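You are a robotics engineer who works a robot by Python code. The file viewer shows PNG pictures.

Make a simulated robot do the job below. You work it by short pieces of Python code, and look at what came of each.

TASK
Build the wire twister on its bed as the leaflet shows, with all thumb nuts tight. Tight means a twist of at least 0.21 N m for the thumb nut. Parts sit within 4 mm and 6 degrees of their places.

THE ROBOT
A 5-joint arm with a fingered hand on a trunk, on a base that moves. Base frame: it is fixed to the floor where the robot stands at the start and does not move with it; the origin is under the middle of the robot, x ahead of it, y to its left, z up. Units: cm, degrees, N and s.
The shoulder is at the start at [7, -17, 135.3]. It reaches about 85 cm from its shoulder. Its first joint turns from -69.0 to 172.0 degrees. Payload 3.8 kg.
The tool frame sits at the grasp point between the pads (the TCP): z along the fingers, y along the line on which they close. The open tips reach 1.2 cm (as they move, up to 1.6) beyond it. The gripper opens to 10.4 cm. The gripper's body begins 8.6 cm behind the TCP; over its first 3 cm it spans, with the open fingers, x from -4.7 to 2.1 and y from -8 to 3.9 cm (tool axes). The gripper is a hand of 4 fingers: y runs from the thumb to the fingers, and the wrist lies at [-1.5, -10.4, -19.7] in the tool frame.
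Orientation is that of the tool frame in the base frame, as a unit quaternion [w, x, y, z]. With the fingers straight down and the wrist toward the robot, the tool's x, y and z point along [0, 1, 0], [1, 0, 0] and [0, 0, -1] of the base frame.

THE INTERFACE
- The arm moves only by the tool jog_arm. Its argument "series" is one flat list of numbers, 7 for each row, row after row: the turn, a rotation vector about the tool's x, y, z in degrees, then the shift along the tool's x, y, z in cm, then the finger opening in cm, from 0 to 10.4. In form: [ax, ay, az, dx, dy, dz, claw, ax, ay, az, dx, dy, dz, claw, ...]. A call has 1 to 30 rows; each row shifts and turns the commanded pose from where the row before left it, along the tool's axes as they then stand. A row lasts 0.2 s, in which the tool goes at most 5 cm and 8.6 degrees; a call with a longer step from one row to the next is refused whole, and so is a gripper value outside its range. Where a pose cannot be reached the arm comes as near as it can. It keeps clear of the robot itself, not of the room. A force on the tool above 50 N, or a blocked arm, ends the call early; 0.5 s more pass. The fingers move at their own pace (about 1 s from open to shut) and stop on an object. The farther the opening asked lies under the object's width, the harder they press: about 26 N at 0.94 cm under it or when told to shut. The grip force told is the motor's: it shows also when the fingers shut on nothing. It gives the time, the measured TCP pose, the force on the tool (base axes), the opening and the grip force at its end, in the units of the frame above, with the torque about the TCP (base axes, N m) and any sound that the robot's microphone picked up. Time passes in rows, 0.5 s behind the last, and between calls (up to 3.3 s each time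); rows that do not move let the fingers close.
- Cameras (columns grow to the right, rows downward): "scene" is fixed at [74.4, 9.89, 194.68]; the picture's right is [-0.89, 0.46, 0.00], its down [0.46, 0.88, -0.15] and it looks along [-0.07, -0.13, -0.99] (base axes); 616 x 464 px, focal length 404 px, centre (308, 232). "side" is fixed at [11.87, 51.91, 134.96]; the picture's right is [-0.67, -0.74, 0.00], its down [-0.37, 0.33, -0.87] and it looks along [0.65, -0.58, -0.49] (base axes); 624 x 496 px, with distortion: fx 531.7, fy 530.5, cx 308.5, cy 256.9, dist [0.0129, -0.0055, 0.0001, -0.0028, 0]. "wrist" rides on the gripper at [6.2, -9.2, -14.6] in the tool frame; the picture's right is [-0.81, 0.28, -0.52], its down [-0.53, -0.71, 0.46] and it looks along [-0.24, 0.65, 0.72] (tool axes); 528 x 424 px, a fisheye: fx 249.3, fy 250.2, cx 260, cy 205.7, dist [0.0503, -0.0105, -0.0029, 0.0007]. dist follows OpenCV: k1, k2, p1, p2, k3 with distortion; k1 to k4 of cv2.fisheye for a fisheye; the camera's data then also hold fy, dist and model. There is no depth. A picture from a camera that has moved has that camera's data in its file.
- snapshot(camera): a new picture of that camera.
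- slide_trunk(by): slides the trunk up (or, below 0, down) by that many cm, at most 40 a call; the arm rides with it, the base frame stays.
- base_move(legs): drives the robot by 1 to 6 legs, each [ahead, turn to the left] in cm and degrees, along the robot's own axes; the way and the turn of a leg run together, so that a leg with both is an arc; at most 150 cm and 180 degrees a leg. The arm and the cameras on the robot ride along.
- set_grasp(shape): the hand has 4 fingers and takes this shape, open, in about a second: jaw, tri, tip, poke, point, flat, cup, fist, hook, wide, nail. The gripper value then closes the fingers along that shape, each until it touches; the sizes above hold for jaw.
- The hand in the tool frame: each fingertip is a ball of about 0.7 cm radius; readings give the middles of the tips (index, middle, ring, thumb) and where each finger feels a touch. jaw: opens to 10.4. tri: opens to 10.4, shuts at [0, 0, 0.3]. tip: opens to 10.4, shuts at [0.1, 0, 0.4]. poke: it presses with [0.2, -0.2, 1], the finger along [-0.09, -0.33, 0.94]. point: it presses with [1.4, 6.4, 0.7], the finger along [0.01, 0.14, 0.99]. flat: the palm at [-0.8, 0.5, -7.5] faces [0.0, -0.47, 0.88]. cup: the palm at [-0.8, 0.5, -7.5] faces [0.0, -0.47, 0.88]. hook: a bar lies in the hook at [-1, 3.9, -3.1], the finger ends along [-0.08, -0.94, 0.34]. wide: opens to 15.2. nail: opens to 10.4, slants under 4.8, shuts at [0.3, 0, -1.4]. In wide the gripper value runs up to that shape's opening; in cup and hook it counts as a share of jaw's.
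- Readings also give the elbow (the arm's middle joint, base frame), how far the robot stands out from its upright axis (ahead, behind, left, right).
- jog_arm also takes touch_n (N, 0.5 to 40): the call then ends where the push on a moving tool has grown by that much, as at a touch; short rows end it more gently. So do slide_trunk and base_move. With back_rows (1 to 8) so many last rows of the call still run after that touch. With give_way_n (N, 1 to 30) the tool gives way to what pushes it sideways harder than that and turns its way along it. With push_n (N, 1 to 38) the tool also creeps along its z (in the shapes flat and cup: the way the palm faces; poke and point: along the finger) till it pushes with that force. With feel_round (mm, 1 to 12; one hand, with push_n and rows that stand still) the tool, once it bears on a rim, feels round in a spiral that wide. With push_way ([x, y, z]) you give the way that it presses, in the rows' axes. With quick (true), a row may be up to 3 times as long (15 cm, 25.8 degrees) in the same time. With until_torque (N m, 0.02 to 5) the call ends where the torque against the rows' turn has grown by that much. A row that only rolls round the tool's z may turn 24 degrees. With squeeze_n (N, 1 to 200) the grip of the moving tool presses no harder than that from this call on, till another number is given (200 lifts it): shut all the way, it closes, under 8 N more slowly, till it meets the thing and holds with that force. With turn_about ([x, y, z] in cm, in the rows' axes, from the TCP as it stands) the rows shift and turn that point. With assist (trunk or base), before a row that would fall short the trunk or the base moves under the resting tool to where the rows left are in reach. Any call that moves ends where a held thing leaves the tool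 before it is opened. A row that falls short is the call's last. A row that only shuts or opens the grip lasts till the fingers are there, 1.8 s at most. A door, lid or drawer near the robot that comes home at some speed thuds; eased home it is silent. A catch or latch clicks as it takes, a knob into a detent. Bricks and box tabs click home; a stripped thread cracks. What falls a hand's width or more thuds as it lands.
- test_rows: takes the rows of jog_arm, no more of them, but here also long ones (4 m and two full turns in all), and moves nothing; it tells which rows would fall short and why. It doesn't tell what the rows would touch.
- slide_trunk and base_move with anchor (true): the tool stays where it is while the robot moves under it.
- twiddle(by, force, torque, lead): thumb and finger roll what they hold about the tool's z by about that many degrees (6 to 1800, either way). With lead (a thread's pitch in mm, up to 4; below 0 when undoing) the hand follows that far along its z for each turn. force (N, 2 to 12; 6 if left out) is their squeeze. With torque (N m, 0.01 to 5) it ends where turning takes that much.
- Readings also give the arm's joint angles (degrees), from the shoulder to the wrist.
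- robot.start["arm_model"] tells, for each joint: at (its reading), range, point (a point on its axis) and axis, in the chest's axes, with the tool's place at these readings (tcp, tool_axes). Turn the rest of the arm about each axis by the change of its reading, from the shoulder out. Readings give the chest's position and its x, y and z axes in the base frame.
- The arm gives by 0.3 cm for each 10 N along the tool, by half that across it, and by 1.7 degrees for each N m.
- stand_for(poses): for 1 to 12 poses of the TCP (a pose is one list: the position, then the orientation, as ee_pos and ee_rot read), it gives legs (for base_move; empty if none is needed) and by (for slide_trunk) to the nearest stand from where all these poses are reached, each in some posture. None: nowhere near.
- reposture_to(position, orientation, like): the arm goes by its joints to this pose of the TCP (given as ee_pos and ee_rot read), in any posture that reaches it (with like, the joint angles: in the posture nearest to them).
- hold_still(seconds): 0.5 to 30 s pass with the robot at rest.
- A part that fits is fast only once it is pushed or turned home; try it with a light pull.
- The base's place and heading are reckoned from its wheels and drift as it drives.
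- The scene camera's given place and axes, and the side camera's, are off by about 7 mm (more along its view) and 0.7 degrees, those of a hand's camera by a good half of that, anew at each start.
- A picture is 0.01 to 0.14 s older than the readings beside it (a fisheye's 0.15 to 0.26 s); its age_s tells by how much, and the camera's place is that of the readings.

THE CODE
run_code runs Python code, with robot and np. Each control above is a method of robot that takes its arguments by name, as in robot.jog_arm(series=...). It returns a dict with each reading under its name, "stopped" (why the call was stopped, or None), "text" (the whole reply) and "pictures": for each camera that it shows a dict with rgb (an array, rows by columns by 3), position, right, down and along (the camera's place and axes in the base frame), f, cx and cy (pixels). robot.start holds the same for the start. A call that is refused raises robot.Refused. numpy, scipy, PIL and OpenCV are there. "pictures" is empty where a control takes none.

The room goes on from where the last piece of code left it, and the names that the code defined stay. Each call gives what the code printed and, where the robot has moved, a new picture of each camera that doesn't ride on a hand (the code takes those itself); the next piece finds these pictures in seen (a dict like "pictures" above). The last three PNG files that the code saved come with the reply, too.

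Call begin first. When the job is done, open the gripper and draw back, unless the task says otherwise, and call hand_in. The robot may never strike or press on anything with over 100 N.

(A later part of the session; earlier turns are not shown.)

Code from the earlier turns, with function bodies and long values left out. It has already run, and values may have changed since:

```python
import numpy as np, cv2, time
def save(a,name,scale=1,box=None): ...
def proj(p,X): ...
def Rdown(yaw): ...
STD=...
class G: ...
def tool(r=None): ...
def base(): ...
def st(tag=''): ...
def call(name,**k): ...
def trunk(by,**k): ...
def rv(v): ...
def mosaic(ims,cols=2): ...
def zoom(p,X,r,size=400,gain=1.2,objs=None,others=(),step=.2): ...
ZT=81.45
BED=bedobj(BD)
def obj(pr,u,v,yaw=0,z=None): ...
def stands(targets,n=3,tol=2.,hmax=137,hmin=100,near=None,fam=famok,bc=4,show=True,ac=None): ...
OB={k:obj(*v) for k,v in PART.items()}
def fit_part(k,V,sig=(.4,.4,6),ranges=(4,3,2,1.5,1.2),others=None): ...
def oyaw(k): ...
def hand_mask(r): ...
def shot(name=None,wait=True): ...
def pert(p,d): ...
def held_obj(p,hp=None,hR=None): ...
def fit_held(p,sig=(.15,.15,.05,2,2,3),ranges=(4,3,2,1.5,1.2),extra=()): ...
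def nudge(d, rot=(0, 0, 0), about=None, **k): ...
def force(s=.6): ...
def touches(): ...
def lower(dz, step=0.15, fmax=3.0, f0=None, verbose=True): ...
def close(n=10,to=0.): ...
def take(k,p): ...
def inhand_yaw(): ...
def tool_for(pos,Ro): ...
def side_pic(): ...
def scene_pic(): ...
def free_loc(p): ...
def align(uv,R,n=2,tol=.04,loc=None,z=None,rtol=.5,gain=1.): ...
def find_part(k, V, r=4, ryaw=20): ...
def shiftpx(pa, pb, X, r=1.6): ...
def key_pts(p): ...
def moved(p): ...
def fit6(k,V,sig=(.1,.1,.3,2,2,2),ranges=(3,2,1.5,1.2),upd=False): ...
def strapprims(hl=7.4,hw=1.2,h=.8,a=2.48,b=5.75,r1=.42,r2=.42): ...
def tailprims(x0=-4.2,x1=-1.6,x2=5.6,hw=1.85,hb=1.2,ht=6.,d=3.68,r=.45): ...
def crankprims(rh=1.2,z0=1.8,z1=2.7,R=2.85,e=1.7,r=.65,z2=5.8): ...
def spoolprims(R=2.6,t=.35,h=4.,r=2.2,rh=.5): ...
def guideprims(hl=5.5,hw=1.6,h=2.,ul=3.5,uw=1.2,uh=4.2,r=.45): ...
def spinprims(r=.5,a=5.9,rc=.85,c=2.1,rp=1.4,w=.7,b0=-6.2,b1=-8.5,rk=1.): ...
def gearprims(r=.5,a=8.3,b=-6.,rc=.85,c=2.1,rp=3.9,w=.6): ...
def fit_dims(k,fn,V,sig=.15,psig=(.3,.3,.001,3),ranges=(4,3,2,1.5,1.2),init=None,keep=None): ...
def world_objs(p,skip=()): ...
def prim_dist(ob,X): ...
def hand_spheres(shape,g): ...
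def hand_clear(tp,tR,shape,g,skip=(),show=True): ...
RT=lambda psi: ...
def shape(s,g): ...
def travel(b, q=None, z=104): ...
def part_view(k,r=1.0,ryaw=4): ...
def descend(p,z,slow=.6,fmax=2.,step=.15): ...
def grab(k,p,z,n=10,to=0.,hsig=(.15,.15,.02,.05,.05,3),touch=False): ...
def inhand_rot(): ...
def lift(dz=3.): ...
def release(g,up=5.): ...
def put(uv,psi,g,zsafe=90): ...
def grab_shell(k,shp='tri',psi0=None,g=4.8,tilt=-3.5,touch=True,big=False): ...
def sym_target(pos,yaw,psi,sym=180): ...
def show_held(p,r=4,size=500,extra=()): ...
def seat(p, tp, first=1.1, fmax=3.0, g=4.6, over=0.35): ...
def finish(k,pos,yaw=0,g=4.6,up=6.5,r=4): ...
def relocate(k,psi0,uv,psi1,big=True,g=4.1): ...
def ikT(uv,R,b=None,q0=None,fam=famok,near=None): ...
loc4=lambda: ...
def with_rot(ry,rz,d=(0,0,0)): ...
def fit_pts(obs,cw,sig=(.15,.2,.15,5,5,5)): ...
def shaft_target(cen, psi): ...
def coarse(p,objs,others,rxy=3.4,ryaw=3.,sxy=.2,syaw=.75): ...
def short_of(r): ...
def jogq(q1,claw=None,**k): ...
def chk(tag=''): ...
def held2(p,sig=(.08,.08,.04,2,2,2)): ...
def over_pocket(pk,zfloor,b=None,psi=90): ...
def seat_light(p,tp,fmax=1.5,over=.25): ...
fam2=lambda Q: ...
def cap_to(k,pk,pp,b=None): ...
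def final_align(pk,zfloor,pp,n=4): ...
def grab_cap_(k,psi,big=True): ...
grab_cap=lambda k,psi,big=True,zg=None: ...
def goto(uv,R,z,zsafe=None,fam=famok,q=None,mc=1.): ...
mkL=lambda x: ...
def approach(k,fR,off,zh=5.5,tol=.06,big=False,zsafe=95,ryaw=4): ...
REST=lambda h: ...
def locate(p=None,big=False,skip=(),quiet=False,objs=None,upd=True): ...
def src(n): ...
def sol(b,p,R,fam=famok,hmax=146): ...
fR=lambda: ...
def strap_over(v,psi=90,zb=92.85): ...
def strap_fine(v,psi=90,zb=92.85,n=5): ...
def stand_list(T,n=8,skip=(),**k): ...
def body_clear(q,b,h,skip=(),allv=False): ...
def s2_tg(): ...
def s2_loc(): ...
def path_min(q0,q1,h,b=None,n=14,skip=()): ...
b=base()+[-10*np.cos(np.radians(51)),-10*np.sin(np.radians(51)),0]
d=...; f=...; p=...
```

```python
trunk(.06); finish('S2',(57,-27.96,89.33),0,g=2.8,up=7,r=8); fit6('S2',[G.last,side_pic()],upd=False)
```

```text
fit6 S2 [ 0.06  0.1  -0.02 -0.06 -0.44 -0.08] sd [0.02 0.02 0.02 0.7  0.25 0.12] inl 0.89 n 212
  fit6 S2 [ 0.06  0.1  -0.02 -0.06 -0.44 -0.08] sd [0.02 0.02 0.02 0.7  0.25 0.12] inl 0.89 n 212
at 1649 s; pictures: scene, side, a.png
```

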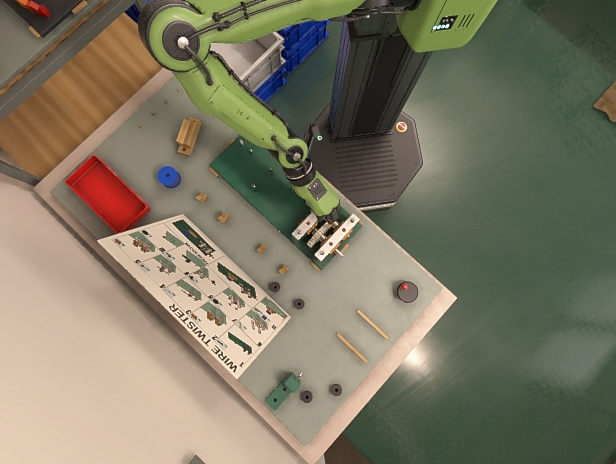

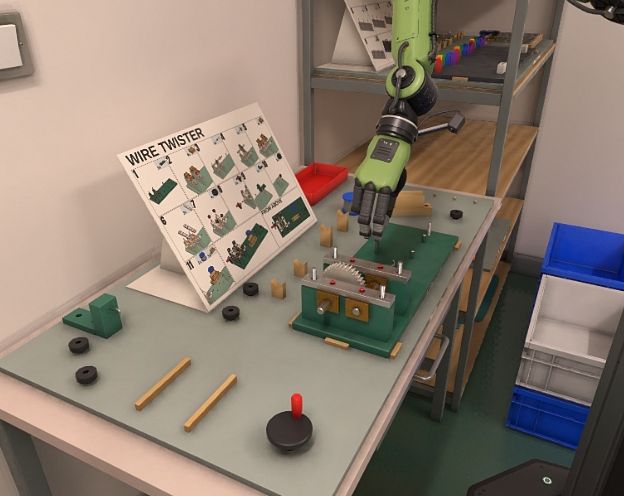

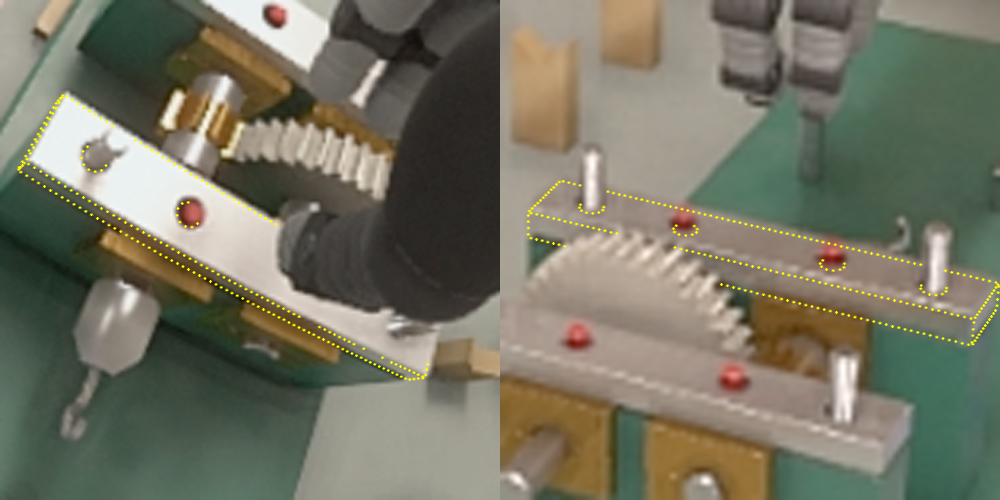

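```python
OB['S2']=obj(OB['S2'][0],57.05,-27.87,0,89.32)
STUD={'fl':(51.25,-20),'rl':(62.75,-20),'fr':(51.25,-27.96),'rr':(62.75,-27.96)}
print(OB['N1'][0])
for k in ('N1','N2'):
    for psi in (45,60,75,90): print(k,psi,end=''); hand_clear(OB[k][1]+[0,0,1.4],Rdown(psi),'tip',4.0,[k])
for k,s in STUD.items():
    for psi in (45,60,75): print(k,psi,end=''); hand_clear(np.array([*s,91.7]),Rdown(psi),'tip',3.4)
for psi in (45,60,75):
    print(psi,[(k,None if s[0] is None else (s[0].round().astype(int).tolist(),int(s[1]),int(s[2]))) for k,s in [(k,sol(base(),OB[k][1]+[0,0,1.4],Rdown(psi))) for k in ('N1','N2')]+[(k,sol(base(),[*s,91.7],Rdown(psi))) for k,s in STUD.items()]])
```

```text
[('c', (0, 0, 0.6), (0, 0, 1.55), 1.42), ('o', (0, 0, 1.551), (0, 0, 2.55), 0.35)]
N1 45  clear [('r1', 0.31), ('leaf', 0.59), ('leafstand', 1.83)]
N1 60  clear [('leaf', 1.02), ('r1', 1.12), ('leafstand', 2.42)]
N1 75  clear [('leaf', 1.35), ('r1', 2.04), ('N2', 2.87)]
N1 90  clear [('leaf', 1.9), ('N2', 2.47), ('r1', 2.9)]
N2 45  clear [('leaf', 1.95), ('leafstand', 3.05), ('bed', 3.78)]
N2 60  clear [('leaf', 2.07), ('N1', 3.64), ('bed', 3.71)]
N2 75  clear [('leaf', 2.64), ('N1', 2.99), ('leafstand', 4.49)]
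N2 90  clear [('N1', 2.59), ('leaf', 3.08), ('leafstand', 4.93)]
fl 45  clear [('S1', 0.39), ('U3', 1.25), ('bed', 1.34)]
fl 60  clear [('S1', 0.57), ('U3', 1.29), ('bed', 1.34)]
fl 75  clear [('S1', 0.72), ('bed', 1.34), ('U3', 1.48)]
rl 45  clear [('S1', 0.39), ('SH2', 0.65), ('U1', 1.29)]
rl 60  clear [('SH2', 0.35), ('S1', 0.57), ('U1', 1.33)]
rl 75  clear [('SH2', 0.27), ('S1', 0.72), ('bed', 1.34)]
fr 45  clear [('S2', 0.4), ('U2', 1.25), ('bed', 1.34)]
fr 60  clear [('S2', 0.6), ('U2', 1.29), ('bed', 1.34)]
fr 75  clear [('S2', 0.75), ('bed', 1.34), ('U2', 1.48)]
rr 45  clear [('S2', 0.4), ('U4', 1.29), ('bed', 1.34)]
rr 60  clear [('S2', 0.6), ('U4', 1.33), ('bed', 1.33)]
rr 75  clear [('S2', 0.75), ('SH2', 0.9), ('bed', 1.34)]
45 [('N1', ([-57, 134, 92, -7, 139], 115, 9)), ('N2', None), ('fl', None), ('rl', None), ('fr', None), ('rr', ([-56, 123, 124, -38, 128], 128, 10))]
60 [('N1', ([-49, 130, 90, 7, 123], 110, 17)), ('N2', ([-46, 144, 87, 12, 137], 103, 3)), ('fl', None), ('rl', ([-47, 138, 120, -22, 131], 121, 9)), ('fr', None), ('rr', ([-51, 115, 121, -25, 108], 127, 15))]
75 [('N1', ([-44, 129, 84, 24, 111], 105, 18)), ('N2', None), ('fl', ([-36, 143, 140, -26, 126], 116, 3)), ('rl', ([-42, 133, 117, -7, 115], 119, 14)), ('fr', ([-50, 112, 139, -34, 93], 126, 5)), ('rr', ([-49, 113, 115, -10, 94], 127, 16))]
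at 1649 s; pictures: none, as the robot has not moved
```

```python
T_=[(OB['N1'][1]+[0,0,1.4],Rdown(70)),(OB['N2'][1]+[0,0,1.4],Rdown(70))]+[(np.array([*STUD[k],91.7]),Rdown(a)) for k,a in (('rl',55),('rr',65),('fl',70),('fr',70))]
stands(T_,5,hmax=136)
print(); stands(T_[:2]+T_[2:4],5,hmax=134)
```

```text
stand [  5. -39.  60.] margin 11.3 clear 18.9 of 13 [([-51, 114, 73, 24, 106], 113), ([-49, 126, 73, 24, 118], 107), ([-55, 117, 110, -23, 121], 129), ([-53, 96, 104, -11, 92], 134), ([-51, 113, 129, -33, 105], 127), ([-54, 86, 123, -27, 78], 135)]
stand [  5. -51.  70.] margin 5.5 clear 13.1 of 13 [([-53, 116, 66, 24, 116], 112), ([-53, 128, 62, 28, 128], 105), ([-60, 126, 101, -22, 138], 129), ([-54, 103, 102, -15, 107], 132), ([-53, 126, 122, -32, 126], 126), ([-53, 101, 124, -34, 101], 131)]

stand [ 11. -33.  50.] margin 12.0 clear 12.3 of 23 [([-48, 118, 90, 14, 103], 114), ([-44, 132, 92, 14, 117], 107), ([-51, 123, 125, -32, 119], 126), ([-53, 98, 117, -18, 86], 133)]
stand [  5. -42.  60.] margin 10.8 clear 18.9 of 23 [([-50, 119, 72, 25, 111], 110), ([-48, 131, 71, 27, 123], 103), ([-55, 125, 109, -23, 129], 127), ([-52, 102, 106, -13, 98], 132)]
stand [ 17. -42.  60.] margin 8.1 clear 6.9 of 23 [([-51, 113, 100, -4, 105], 119), ([-48, 129, 101, -3, 122], 112), ([-56, 134, 132, -46, 138], 126), ([-53, 96, 130, -37, 92], 131)]
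stand [ 11. -51.  70.] margin 4.3 clear 13.1 of 23 [([-53, 113, 82, 8, 113], 117), ([-53, 127, 79, 11, 127], 111), ([-62, 131, 112, -34, 143], 130), ([-54, 102, 114, -28, 106], 132)]
at 1649 s; pictures: none, as the robot has not moved
```

```python
travel((5,-38.5,59.5),z=101); p=locate(big=True); print(base()); shape('tip',4.0)
print([ (None if s[0] is None else (s[0].round().tolist(),int(s[1]),int(s[2]))) for s in [sol(base(),*t) for t in T_]])
p,(tp,R)=approach('N2',lambda:Rdown(70),(0,-.03,1.4),zh=5.,big=True,ryaw=0); hand_clear(tp,R,'tip',4.0,['N2'])
save(mosaic([zoom(c,OB['N2'][1]+[0,0,1],3.5,700,objs=[OB['N2']],gain=1.8) for c in (p,side_pic())]),'a.png')
```

```text
drove to [  4.4 -39.3  59.2]
  loc d [ 0.22  0.38 -0.29  0.03  0.04  0.22] sd [0.01 0.02 0.03] inl 0.86 n 912
[  4.81 -38.8   59.44]
[([-51.0, 115.0, 72.0, 25.0, 107.0], 112, 15), ([-49.0, 127.0, 73.0, 25.0, 118.0], 106, 17), ([-54.0, 117.0, 110.0, -23.0, 121.0], 129, 11), ([-53.0, 96.0, 104.0, -10.0, 92.0], 134, 13), ([-51.0, 113.0, 129.0, -32.0, 105.0], 127, 14), ([-54.0, 87.0, 123.0, -27.0, 78.0], 134, 12)]
  loc d [-0.24 -0.11 -0.07 -0.04 -0.07 -0.12] sd [0.01 0.01 0.02] inl 0.88 n 668
  align (0.45 -0.06) (0.04 0.01) rot [ 0.2  -0.03  0.06] z 94.96 inl 0.88
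  found N2 [ 76.3  -15.32  81.45] yaw -0.0 inl 0.93 n 65
  align (0.05 -0.03) rot [ 0.09 -0.03  0.03] z 87.89 inl 0.91
  clear [('leaf', 2.39), ('N1', 3.17), ('leafstand', 4.23)]
at 1672 s; pictures: scene, side, a.png
```

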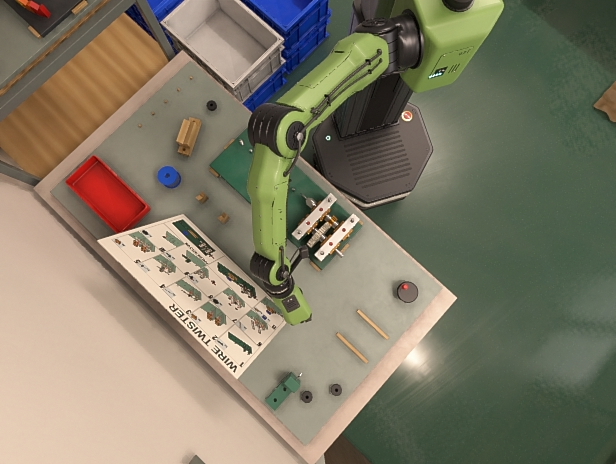

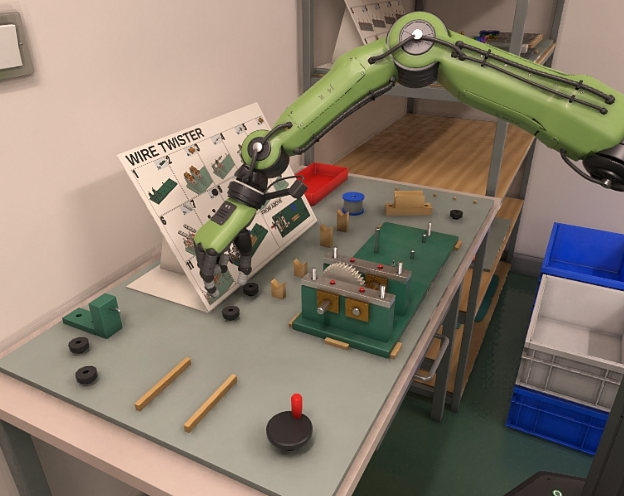

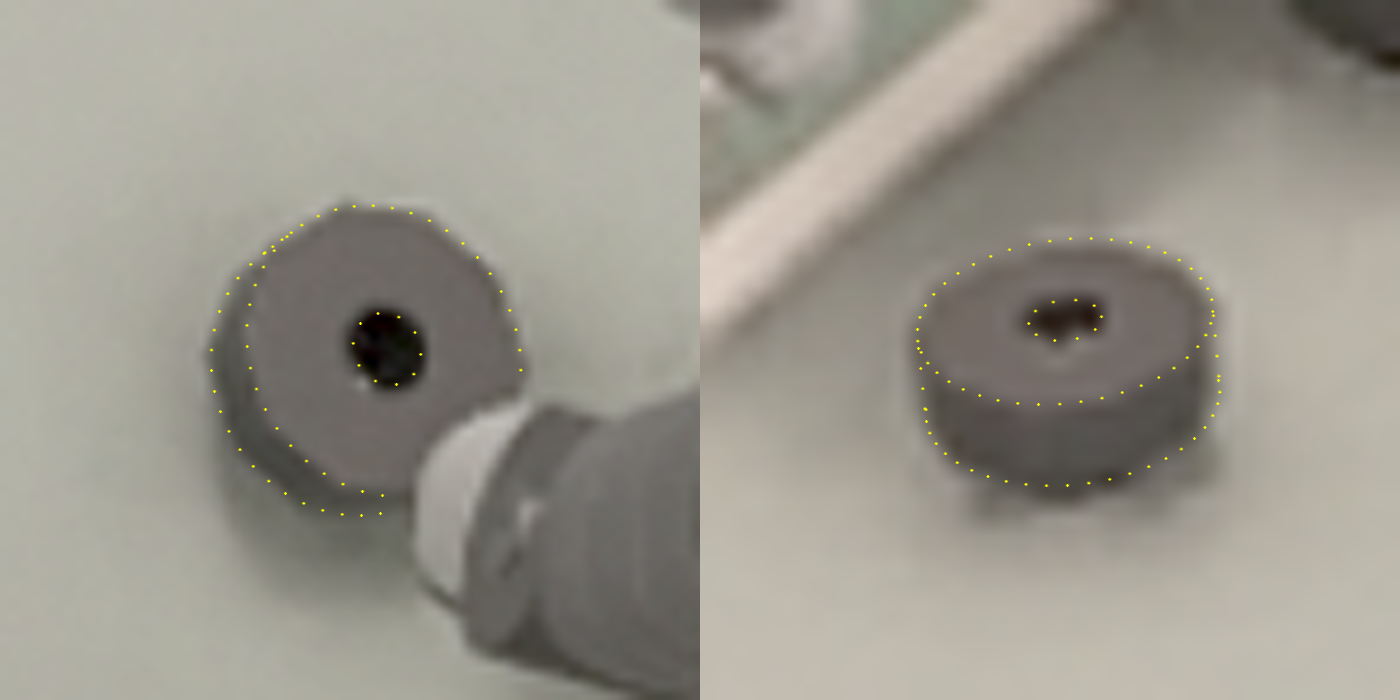

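```python
G.f0=np.zeros(3); p1=grab('N2',p,ZT+1.42,8,hsig=(.15,.15,.02,.05,.05,.01)); lift(3); p=locate(quiet=True); held2(p,(.08,.08,.05,4,4,.01)); print(G.hp,inhand_rot()); show_held(p,3.5,700)
```

```text
lower 0.15:-0.1 0.30:-0.1 0.45:-0.3 0.60:-0.1 f [ 0.3  0.2 -0.1] z 82.77
  closed gap 2.46 grip 8.3 F [-0.   0.2 -0. ] {'touch': [[-0.11, 1.43, 0.44], None, None, [0.25, -1.28, 0.31]]} [[0.04, 2.04, 0.37], [-0.91, -0.24, -5.72], [-2.53, -0.54, -6.67], [-0.08, -1.9, 0.33]]
  held d [ 0.03  0.17 -0.    0.   -0.   -0.  ] sd [0.01 0.02 0.02 0.05 0.05 0.01] inl 0.92 n 47
  in hand [-0.06  0.08  1.44] [ 0.1  0.  20.1]
  lifted, load [ 0.1 -0.1  0.1] gap 2.34 {'touch': [[-0.17, 1.45, 0.35], None, None, [0.15, -1.33, 0.27]]}
  held d [-0.06 -0.03  0.01 -1.08  0.24 -0.  ] sd [0.03 0.04 0.04 1.39 1.27 0.01] inl 0.77 n 48
[-0.12  0.05  1.45] [ 1.2 -0.1 20.1]
at 1686 s; pictures: scene, side, a.png
```

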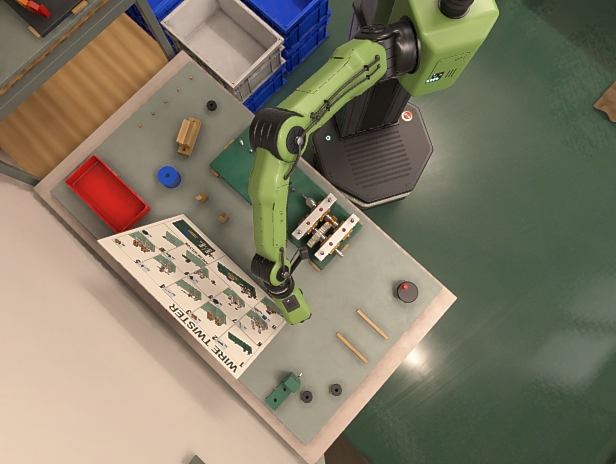

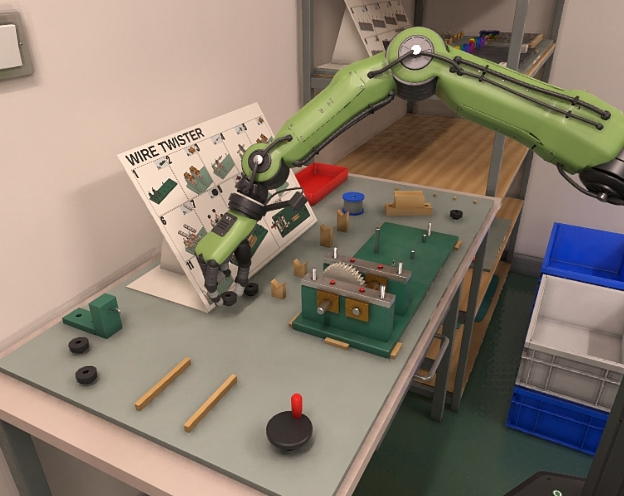

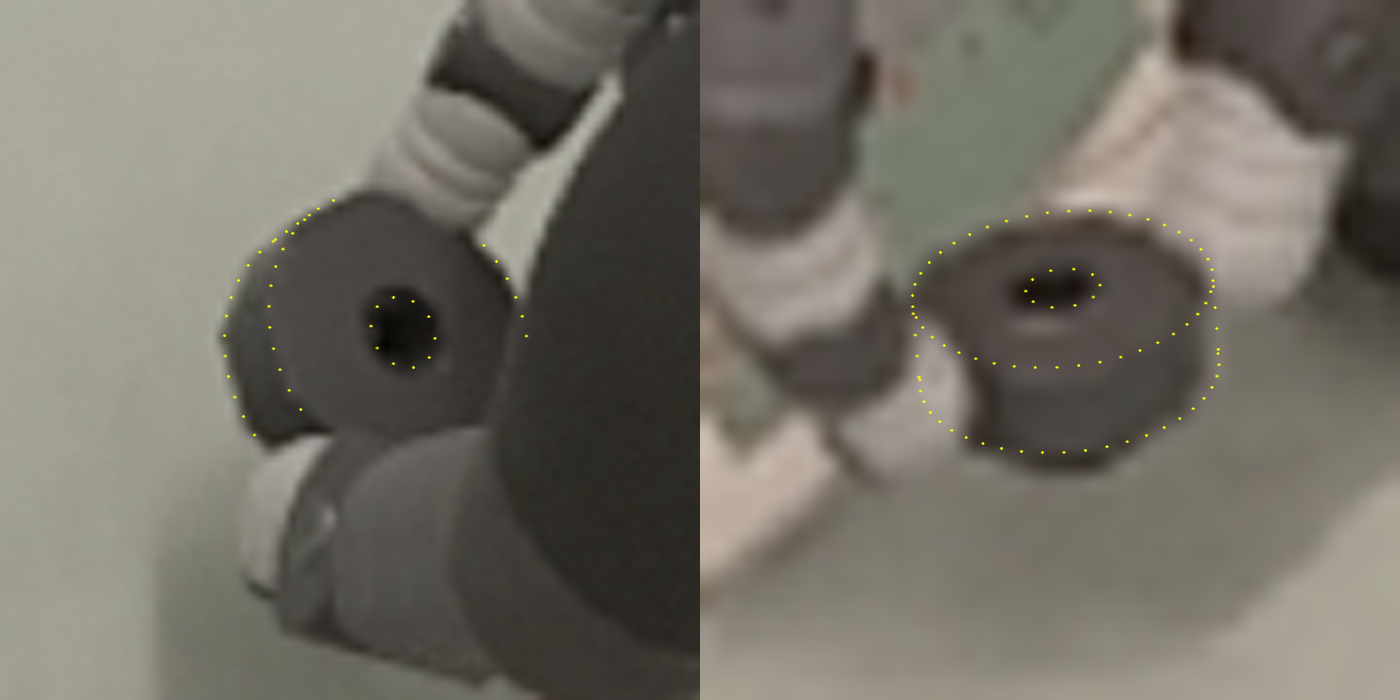

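```python
def nut_axis():  # the nut's axis in the tool frame
    return G.hR[:,2]
def nut_tg(s,zb,psi):
    R=Rdown(psi); a=R@G.hR[:,2]; ax=np.cross(a,[0,0,1]); R=rv(np.degrees(ax)*G.ntilt)@R
    return np.array([s[0],s[1],zb])-R@G.hp,R
G.ntilt=0.
def nut_fine(s,zb,psi,n=3,tol=.05):
    for i in range(n):
        p=locate(quiet=True); held2(p,(.06,.06,.04,2,2,.01)); ho=held_obj(p); e=ho[1][:2]-s; print('  nut off',e,'z %.2f'%ho[1][2],'tilt',np.degrees(ho[2][:2,2]).round(1),'hp',G.hp,G.r['finger_gap'])
        if np.abs(e).max()<tol or i==n-1: return p
        tp,tR=nut_tg(s,zb,psi); p=align(tp,tR,4,tol=.035,z=tp[2],rtol=.6,gain=.8)
def nut_over(s,psi,ztop=92.39,zsafe=96):
    tp,tR=nut_tg(s,ztop+.4,psi); print(goto(tp,tR,max(zsafe,tp[2]+2),zsafe=zsafe)); p=locate(big=True); p=align(tp,tR,2,tol=.1); trunk(tp[2]-p['tool'][0][2],touch_n=3); chk()
    return nut_fine(s,ztop+.4,psi)
p=nut_over(STUD['fl'],70); show_held(p,3.5,700)
```

```text
fell short (0.7, 0.0, "row 30 (row 30: the arm can't take that pose from this posture; short by 0.7 cm and 0.0 degrees)")
(2.7697573361798042, 'bed')
  loc d [ 0.21 -0.01 -0.16  0.06 -0.04  0.11] sd [0.01 0.01 0.03] inl 0.88 n 744
  align (-0.25 0.14) (-0.08 0.01) rot [-0.31  0.3   0.01] z 96.17 inl 0.86
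  held d [ 0.06  0.01  0.01  0.51 -0.49  0.  ] sd [0.03 0.04 0.03 1.13 1.01 0.01] inl 0.84 n 43
  nut off [0.02 0.06] z 92.80 tilt [-0.6 -0.9] hp [-0.06  0.06  1.46] 2.39
  align (-0.01 -0.05) (0.03 0.07) (0.02 0.05) (0.06 -0.01) (0.06 -0.01) rot [-0.05 -0.07  0.05] z 94.22 inl 0.87
  held d [ 0.02  0.02 -0.01  0.41  0.32 -0.  ] sd [0.03 0.04 0.03 1.1  0.99 0.01] inl 0.85 n 45
  nut off [-0.08  0.03] z 92.78 tilt [ 0.1 -0.3] hp [-0.04  0.07  1.45] 2.57
  align (0.08 -0.03) (-0.02 -0.10) (-0.03 0.05) (-0.03 0.05) (-0.03 0.05) rot [-0.04 -0.07  0.04] z 94.26 inl 0.87
  held d [-0.06 -0.    0.01  0.86  0.04 -0.  ] sd [0.03 0.04 0.03 1.17 1.04 0.01] inl 0.81 n 42
  nut off [ 0.08 -0.07] z 92.80 tilt [0.4 0.5] hp [-0.1   0.07  1.46] 2.68
at 1716 s; pictures: scene, side, a.png
```

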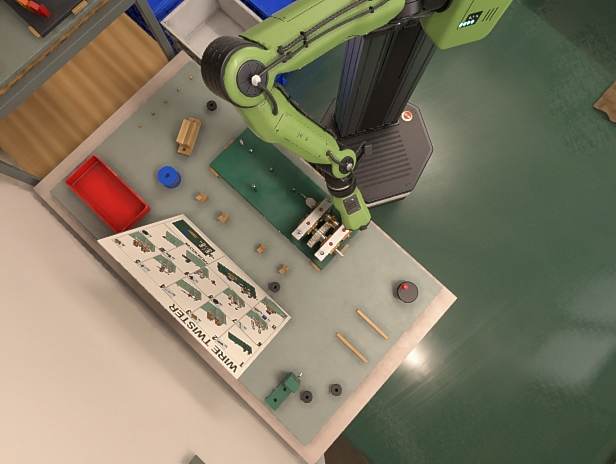

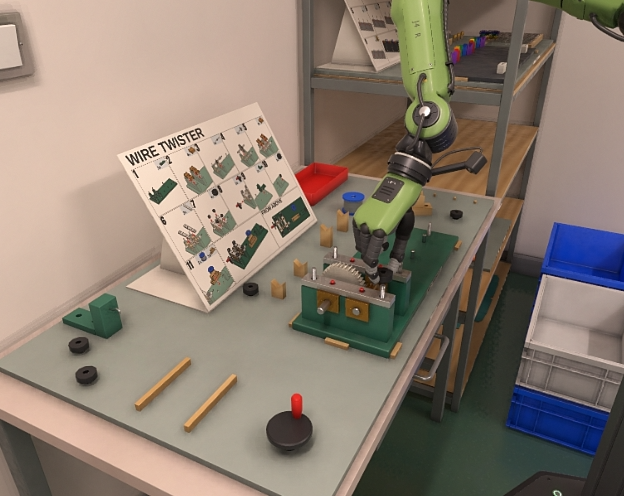

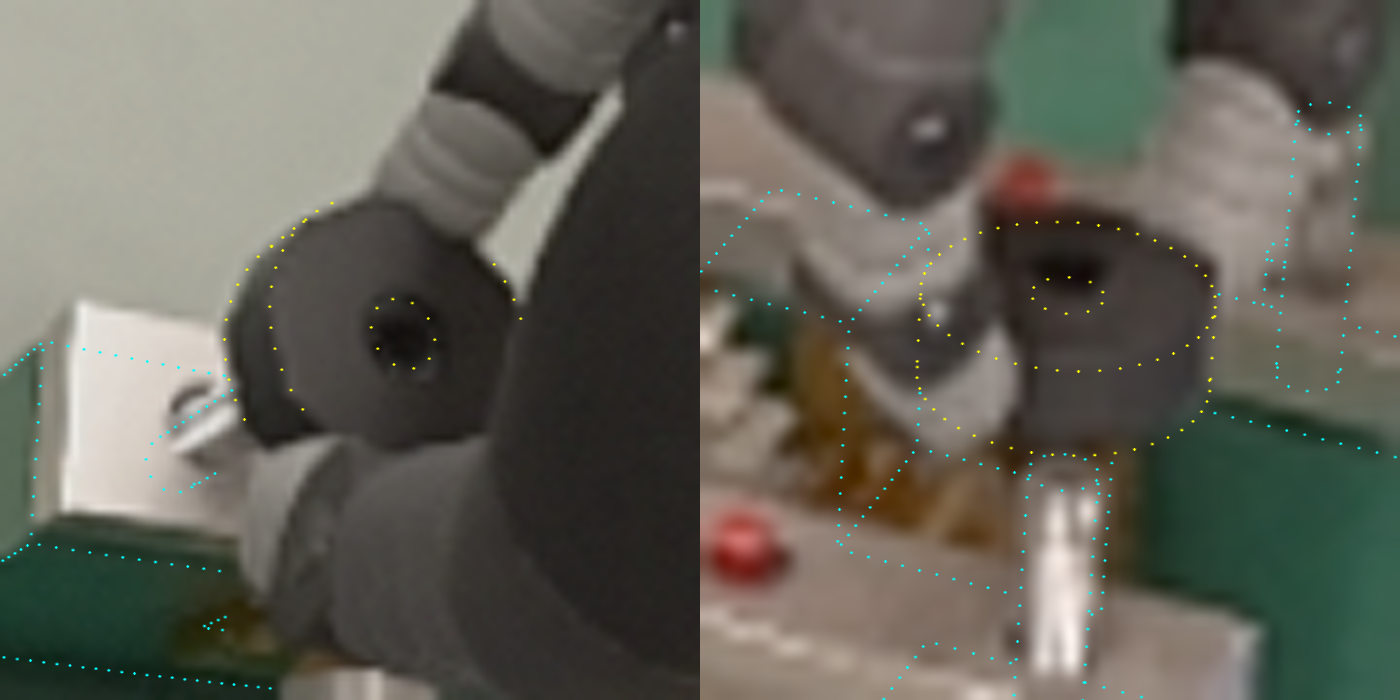

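```python
p=locate(); d=side_pic(); ho=held_obj(p); print(tool()[0],p['tool'][0],G.r['fingertips'],touches())
Xt=ho[1]+ho[2]@[0,0,1.55]; print(proj(p,Xt),proj(d,Xt))
save(mosaic([zoom(c,ho[1]+[0,0,.3],3,700,gain=2.0) for c in (p,d)]),'a.png')
save(mosaic([zoom(d,np.array([55,-22,91.]),8,1000,gain=1.4,objs=[OB['S1'],OB['S2'],BED,ho])],1),'b.png')
```

```text
loc d [-0.   -0.   -0.21  0.02  0.02  0.  ] sd [0.01 0.01 0.03] inl 0.87 n 706
[ 51.21 -20.15  94.45] [ 51.22 -20.1   94.26] [[-0.03, 1.95, 0.35], [-0.83, -0.15, -5.86], [-2.49, -0.33, -6.61], [0.05, -1.9, 0.19]] {'touch': [[-0.11, 1.52, 0.3], None, None, [0.1, -1.46, 0.16]]}
[[257.34 252.38]] [[382.68 272.89]]
at 1716 s; pictures: scene, side, a.png, b.png
```

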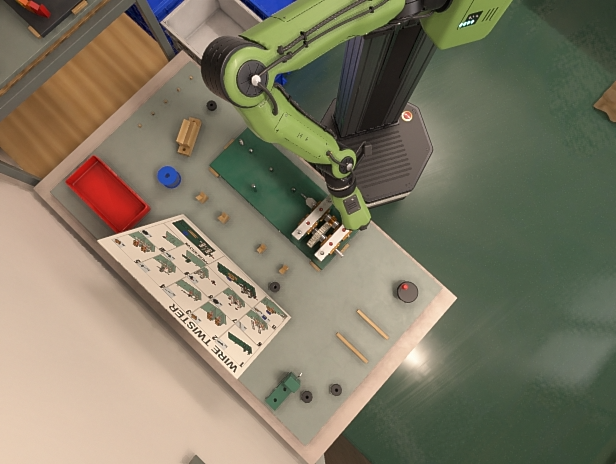

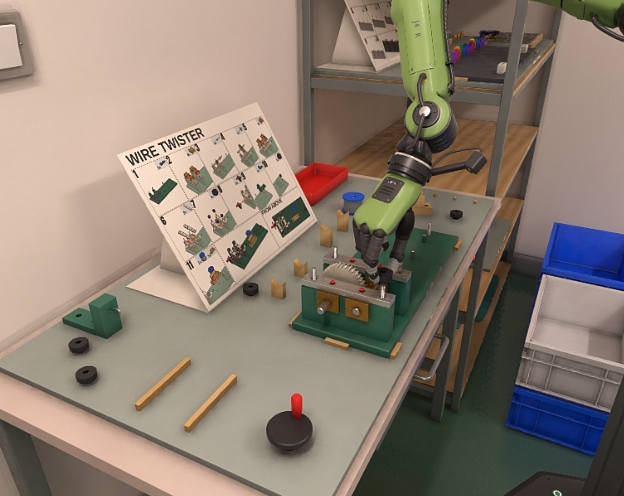

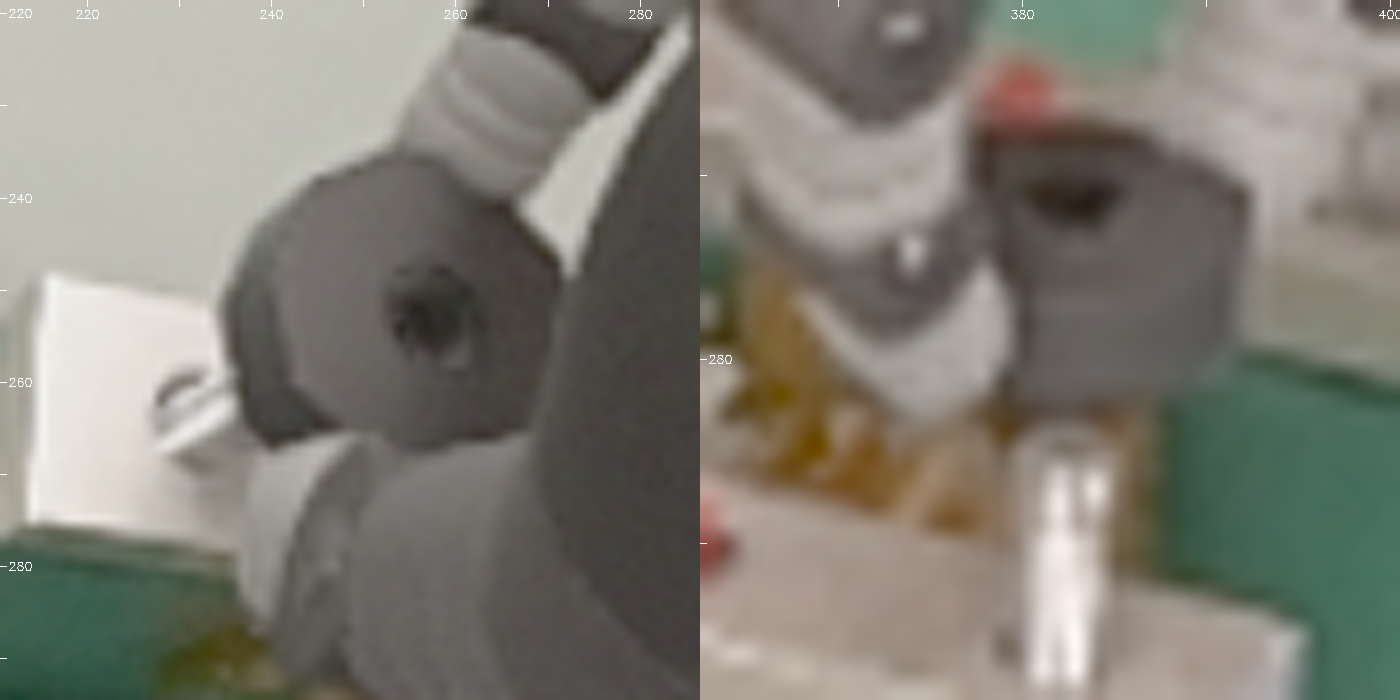

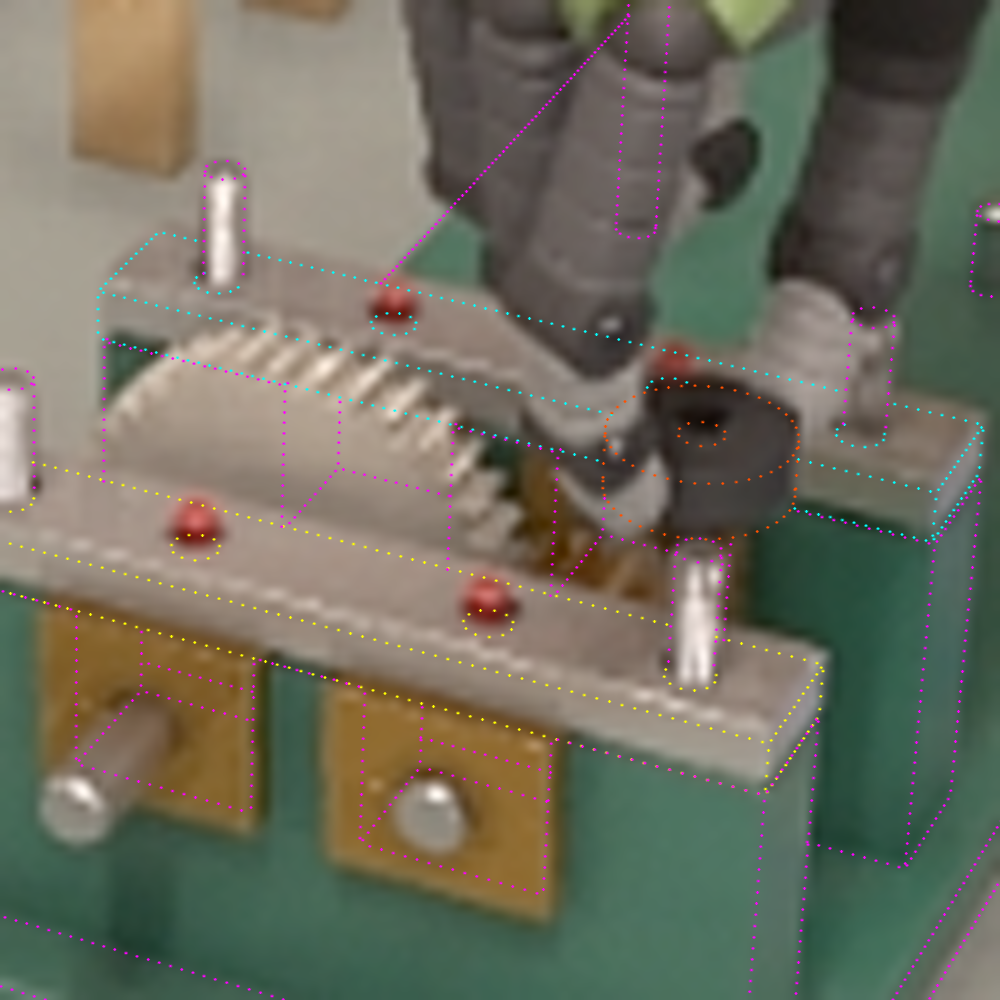

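```python
p=nut_fine(STUD['fl'],92.79,70,n=2,tol=.06); G.f0=force(1.5); d,f=lower(2.0,.1,1.5,f0=G.f0); p=locate(quiet=True); held2(p,(.06,.06,.06,4,4,.01)); ho=held_obj(p); print(d,ho[1],np.degrees(ho[2][:2,2]),touches()); show_held(p,3.5,700)
```

```text
held d [-0.02  0.    0.01  0.58 -0.56 -0.  ] sd [0.03 0.04 0.03 1.17 1.04 0.01] inl 0.81 n 41
  nut off [ 0.1  -0.08] z 92.79 tilt [0.1 1.2] hp [-0.12  0.07  1.47] 2.68
  align (-0.11 0.08) (0.05 -0.11) (0.01 0.06) (-0.08 0.02) (-0.03 -0.05) rot [-0.05 -0.05  0.04] z 94.18 inl 0.87
  held d [-0.01 -0.02  0.02 -0.24 -0.82 -0.  ] sd [0.03 0.04 0.03 1.07 1.02 0.01] inl 0.78 n 43
  nut off [0.04 0.03] z 92.68 tilt [-0.8  1.2] hp [-0.13  0.05  1.49] 2.69
  lower 1.40:0.1 1.50:-0.1 1.60:0.1 1.70:-0.1 1.80:-0.1 1.90:-1.2 2.00:2.1 f [-0.1  0.2  2.1] z 92.43
  held d [ 0.02  0.02 -0.04 -1.2   1.37 -0.  ] sd [0.03 0.04 0.04 1.33 1.21 0.01] inl 0.77 n 44
2.0 [ 51.25 -19.92  90.77] [ 0.09 -0.41] {'touch': [[-0.09, 1.42, 0.45], None, None, [0.2, -1.38, 0.27]]}
at 1748 s; pictures: scene, side, a.png
```

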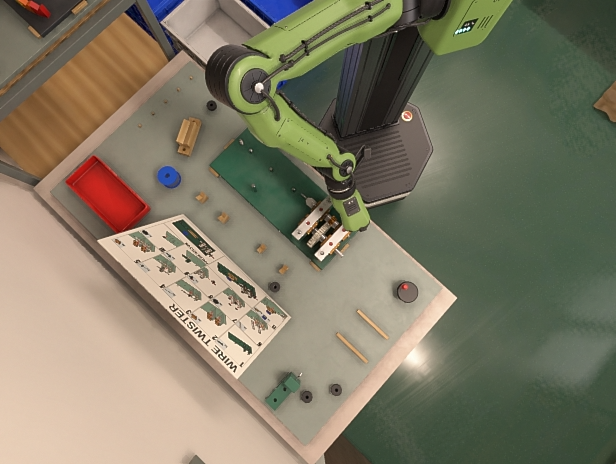

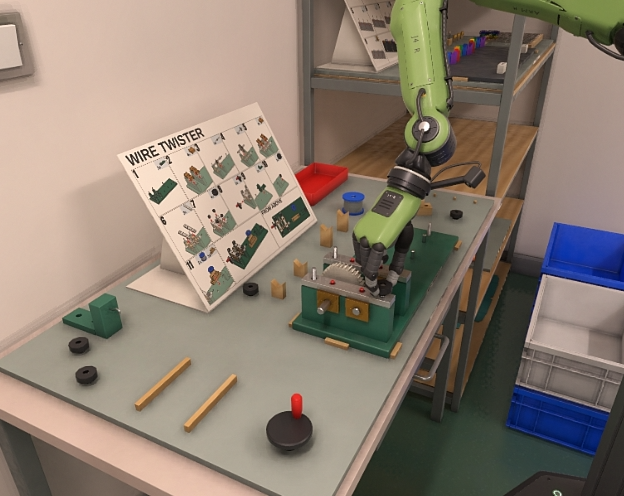

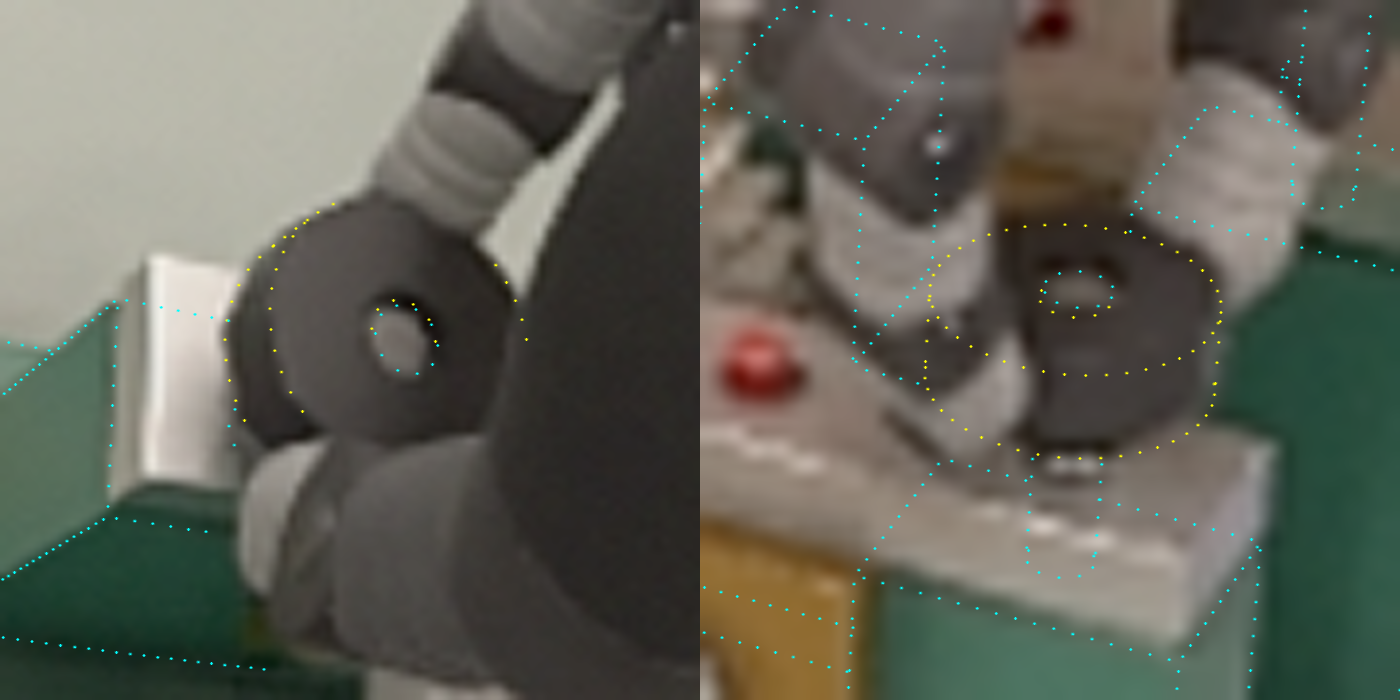

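```python
r=call('twiddle',by=360,force=6,torque=.1); print(r['text'][:1500]); print(r.keys())
OB['N2']=held_obj(p); G.held=None; p=locate(quiet=True,skip=['N2']); d=side_pic(); fit6('N2',[p,d],(.05,.05,.3,1,1,.01),upd=True); print(OB['N2'][1])
save(mosaic([zoom(c,OB['N2'][1]+[0,0,1],3.5,700,objs=[OB['N2']],gain=1.6) for c in (p,d)]),'a.png')
```

```text
time_s: 1768.8
ee_pos: [54.8, -3.89, 92.26]
ee_rot: [0.002, 0.024, 1.0, -0.002]
wrist_force: [0.2, 0.0, -0.4]
torque: [0.02, 0.02, -0.02]
finger_gap: 2.65
grip_force: 0.0
shape: tip
fingertips: [[0.9, 2.16, 0.41], [-0.94, -0.29, -5.19], [-2.52, -0.59, -5.94], [-0.89, -1.99, 0.29]]
joint angles: [-50.9, 114.0, 0.0, 129.0, 0.0, -32.3, 105.4]
elbow: [67.02, -27.52, 134.33]
trunk travel left (down, up): [-73.5, 20.5]
robot x, y, heading: [16.09, -35.59, 76.7]
stands out: [44.4, 27.2, 30.9, 55.9]
chest position: [15.94, -35.5, 128.28]
chest axes: [[0.2317, 0.9728, 0.0], [-0.9728, 0.2317, 0.0003], [0.0003, 0.0, 1.0]]
fingers rolled: 364.0
strokes: 10
dict_keys(['stopped', 'text', 'time_s', 'ee_pos', 'ee_rot', 'wrist_force', 'torque', 'finger_gap', 'grip_force', 'shape', 'fingertips', 'joint angles', 'elbow', 'trunk travel left (down, up)', 'robot x, y, heading', 'stands out', 'chest position', 'chest axes', 'fingers rolled', 'strokes', 'pictures'])
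  fit6 N2 [-0.    0.   -0.16 -0.16  0.03  0.  ] sd [0.03 0.03 0.05 0.74 0.69 0.01] inl 0.82 n 55
[ 51.25 -19.92  90.61]
at 1769 s; pictures: scene, side, a.png
```

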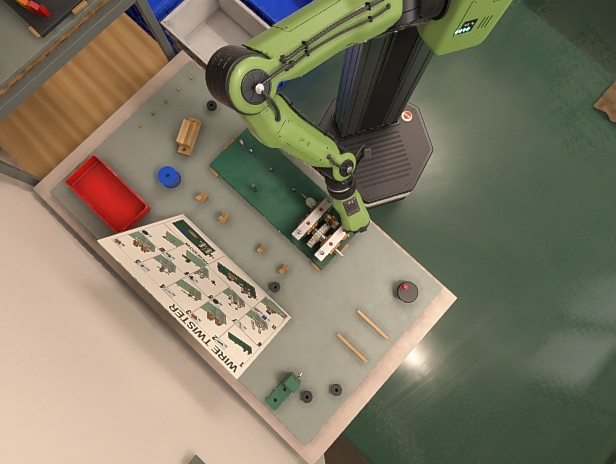

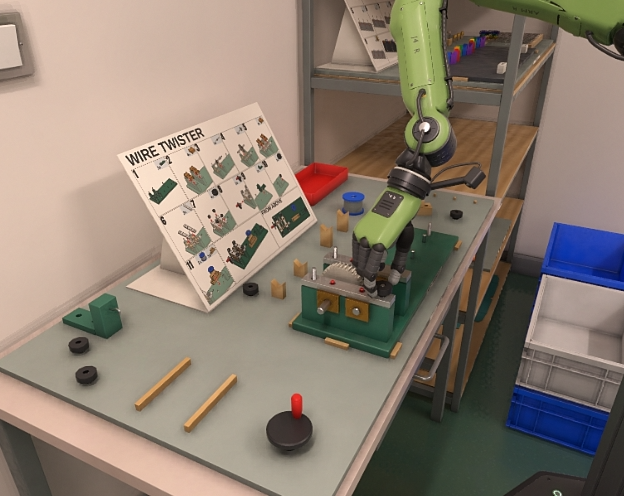

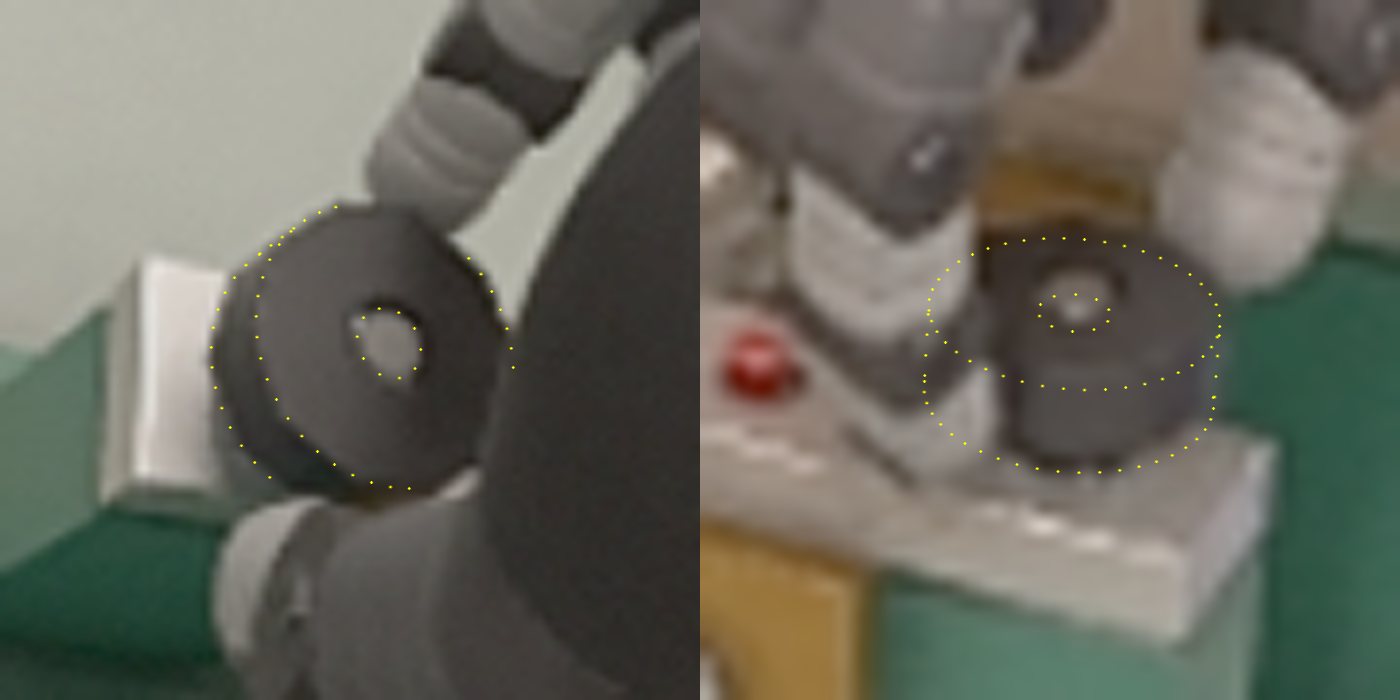

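```python
def tw(by,force=6,torque=.1,**k):
    r=call('twiddle',by=by,force=force,torque=torque,**k); G.claw=r['finger_gap']+.2
    print('  tw',{k:v for k,v in r.items() if k not in STD and v is not None},'stopped',r['stopped'],'M',r['torque'],'F',r['wrist_force'],'gap',r['finger_gap'],'z',r['ee_pos'][2],'t',r['time_s']); return r
def nut_z(k,show=False):
    p=locate(quiet=True,skip=[k]); d=side_pic(); fit6(k,[p,d],(.03,.03,.3,.5,.5,.01),upd=True); print('  ',k,OB[k][1],'tool',p['tool'][0])
    if show: save(mosaic([zoom(c,OB[k][1]+[0,0,1],3.5,700,objs=[OB[k]],gain=1.6) for c in (p,d)]),'a.png')
    return p
for i in range(5):
    trunk(-.14); r=tw(360,6,.1); p=nut_z('N2',True)
    if r['fingers rolled']<330 or r['stopped']: break
```

```text
tw {'mean force': [-0.41, 0.55, -0.06], 'fingers rolled': 361.0, 'strokes': 10} stopped None M [-0.03, 0.01, -0.01] F [0.4, 0.6, 0.2] gap 2.54 z 92.24 t 1792.8
  fit6 N2 [-0.    0.   -0.2  -0.05 -0.04 -0.  ] sd [0.02 0.02 0.03 0.44 0.43 0.01] inl 0.87 n 61
   N2 [ 51.25 -19.91  90.42] tool [ 51.15 -19.97  92.04]
  tw {'mean force': [0.17, 0.65, -0.12], 'fingers rolled': 358.0, 'strokes': 9} stopped None M [-0.02, 0.03, -0.02] F [0.3, 0.1, 0.1] gap 3.16 z 92.15 t 1814.8
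  fit6 N2 [ 0.01  0.01 -0.15 -0.09  0.04  0.  ] sd [0.02 0.02 0.03 0.43 0.43 0.01] inl 0.87 n 69
   N2 [ 51.26 -19.9   90.27] tool [ 51.18 -20.02  91.94]
  tw {'stopped': 'the twist at the wrist rose to the torque asked for', 'fingers rolled': 93.0, 'strokes': 3} stopped the twist at the wrist rose to the torque asked for M [-0.03, 0.05, -0.01] F [0.6, -0.3, -0.8] gap 4.52 z 91.94 t 1834.4
  fit6 N2 [-0.01  0.01 -0.02 -0.13 -0.1   0.  ] sd [0.02 0.02 0.03 0.42 0.43 0.01] inl 0.91 n 86
   N2 [ 51.25 -19.9   90.25] tool [ 51.15 -20.04  91.73]
at 1835 s; pictures: scene, side, a.png
```

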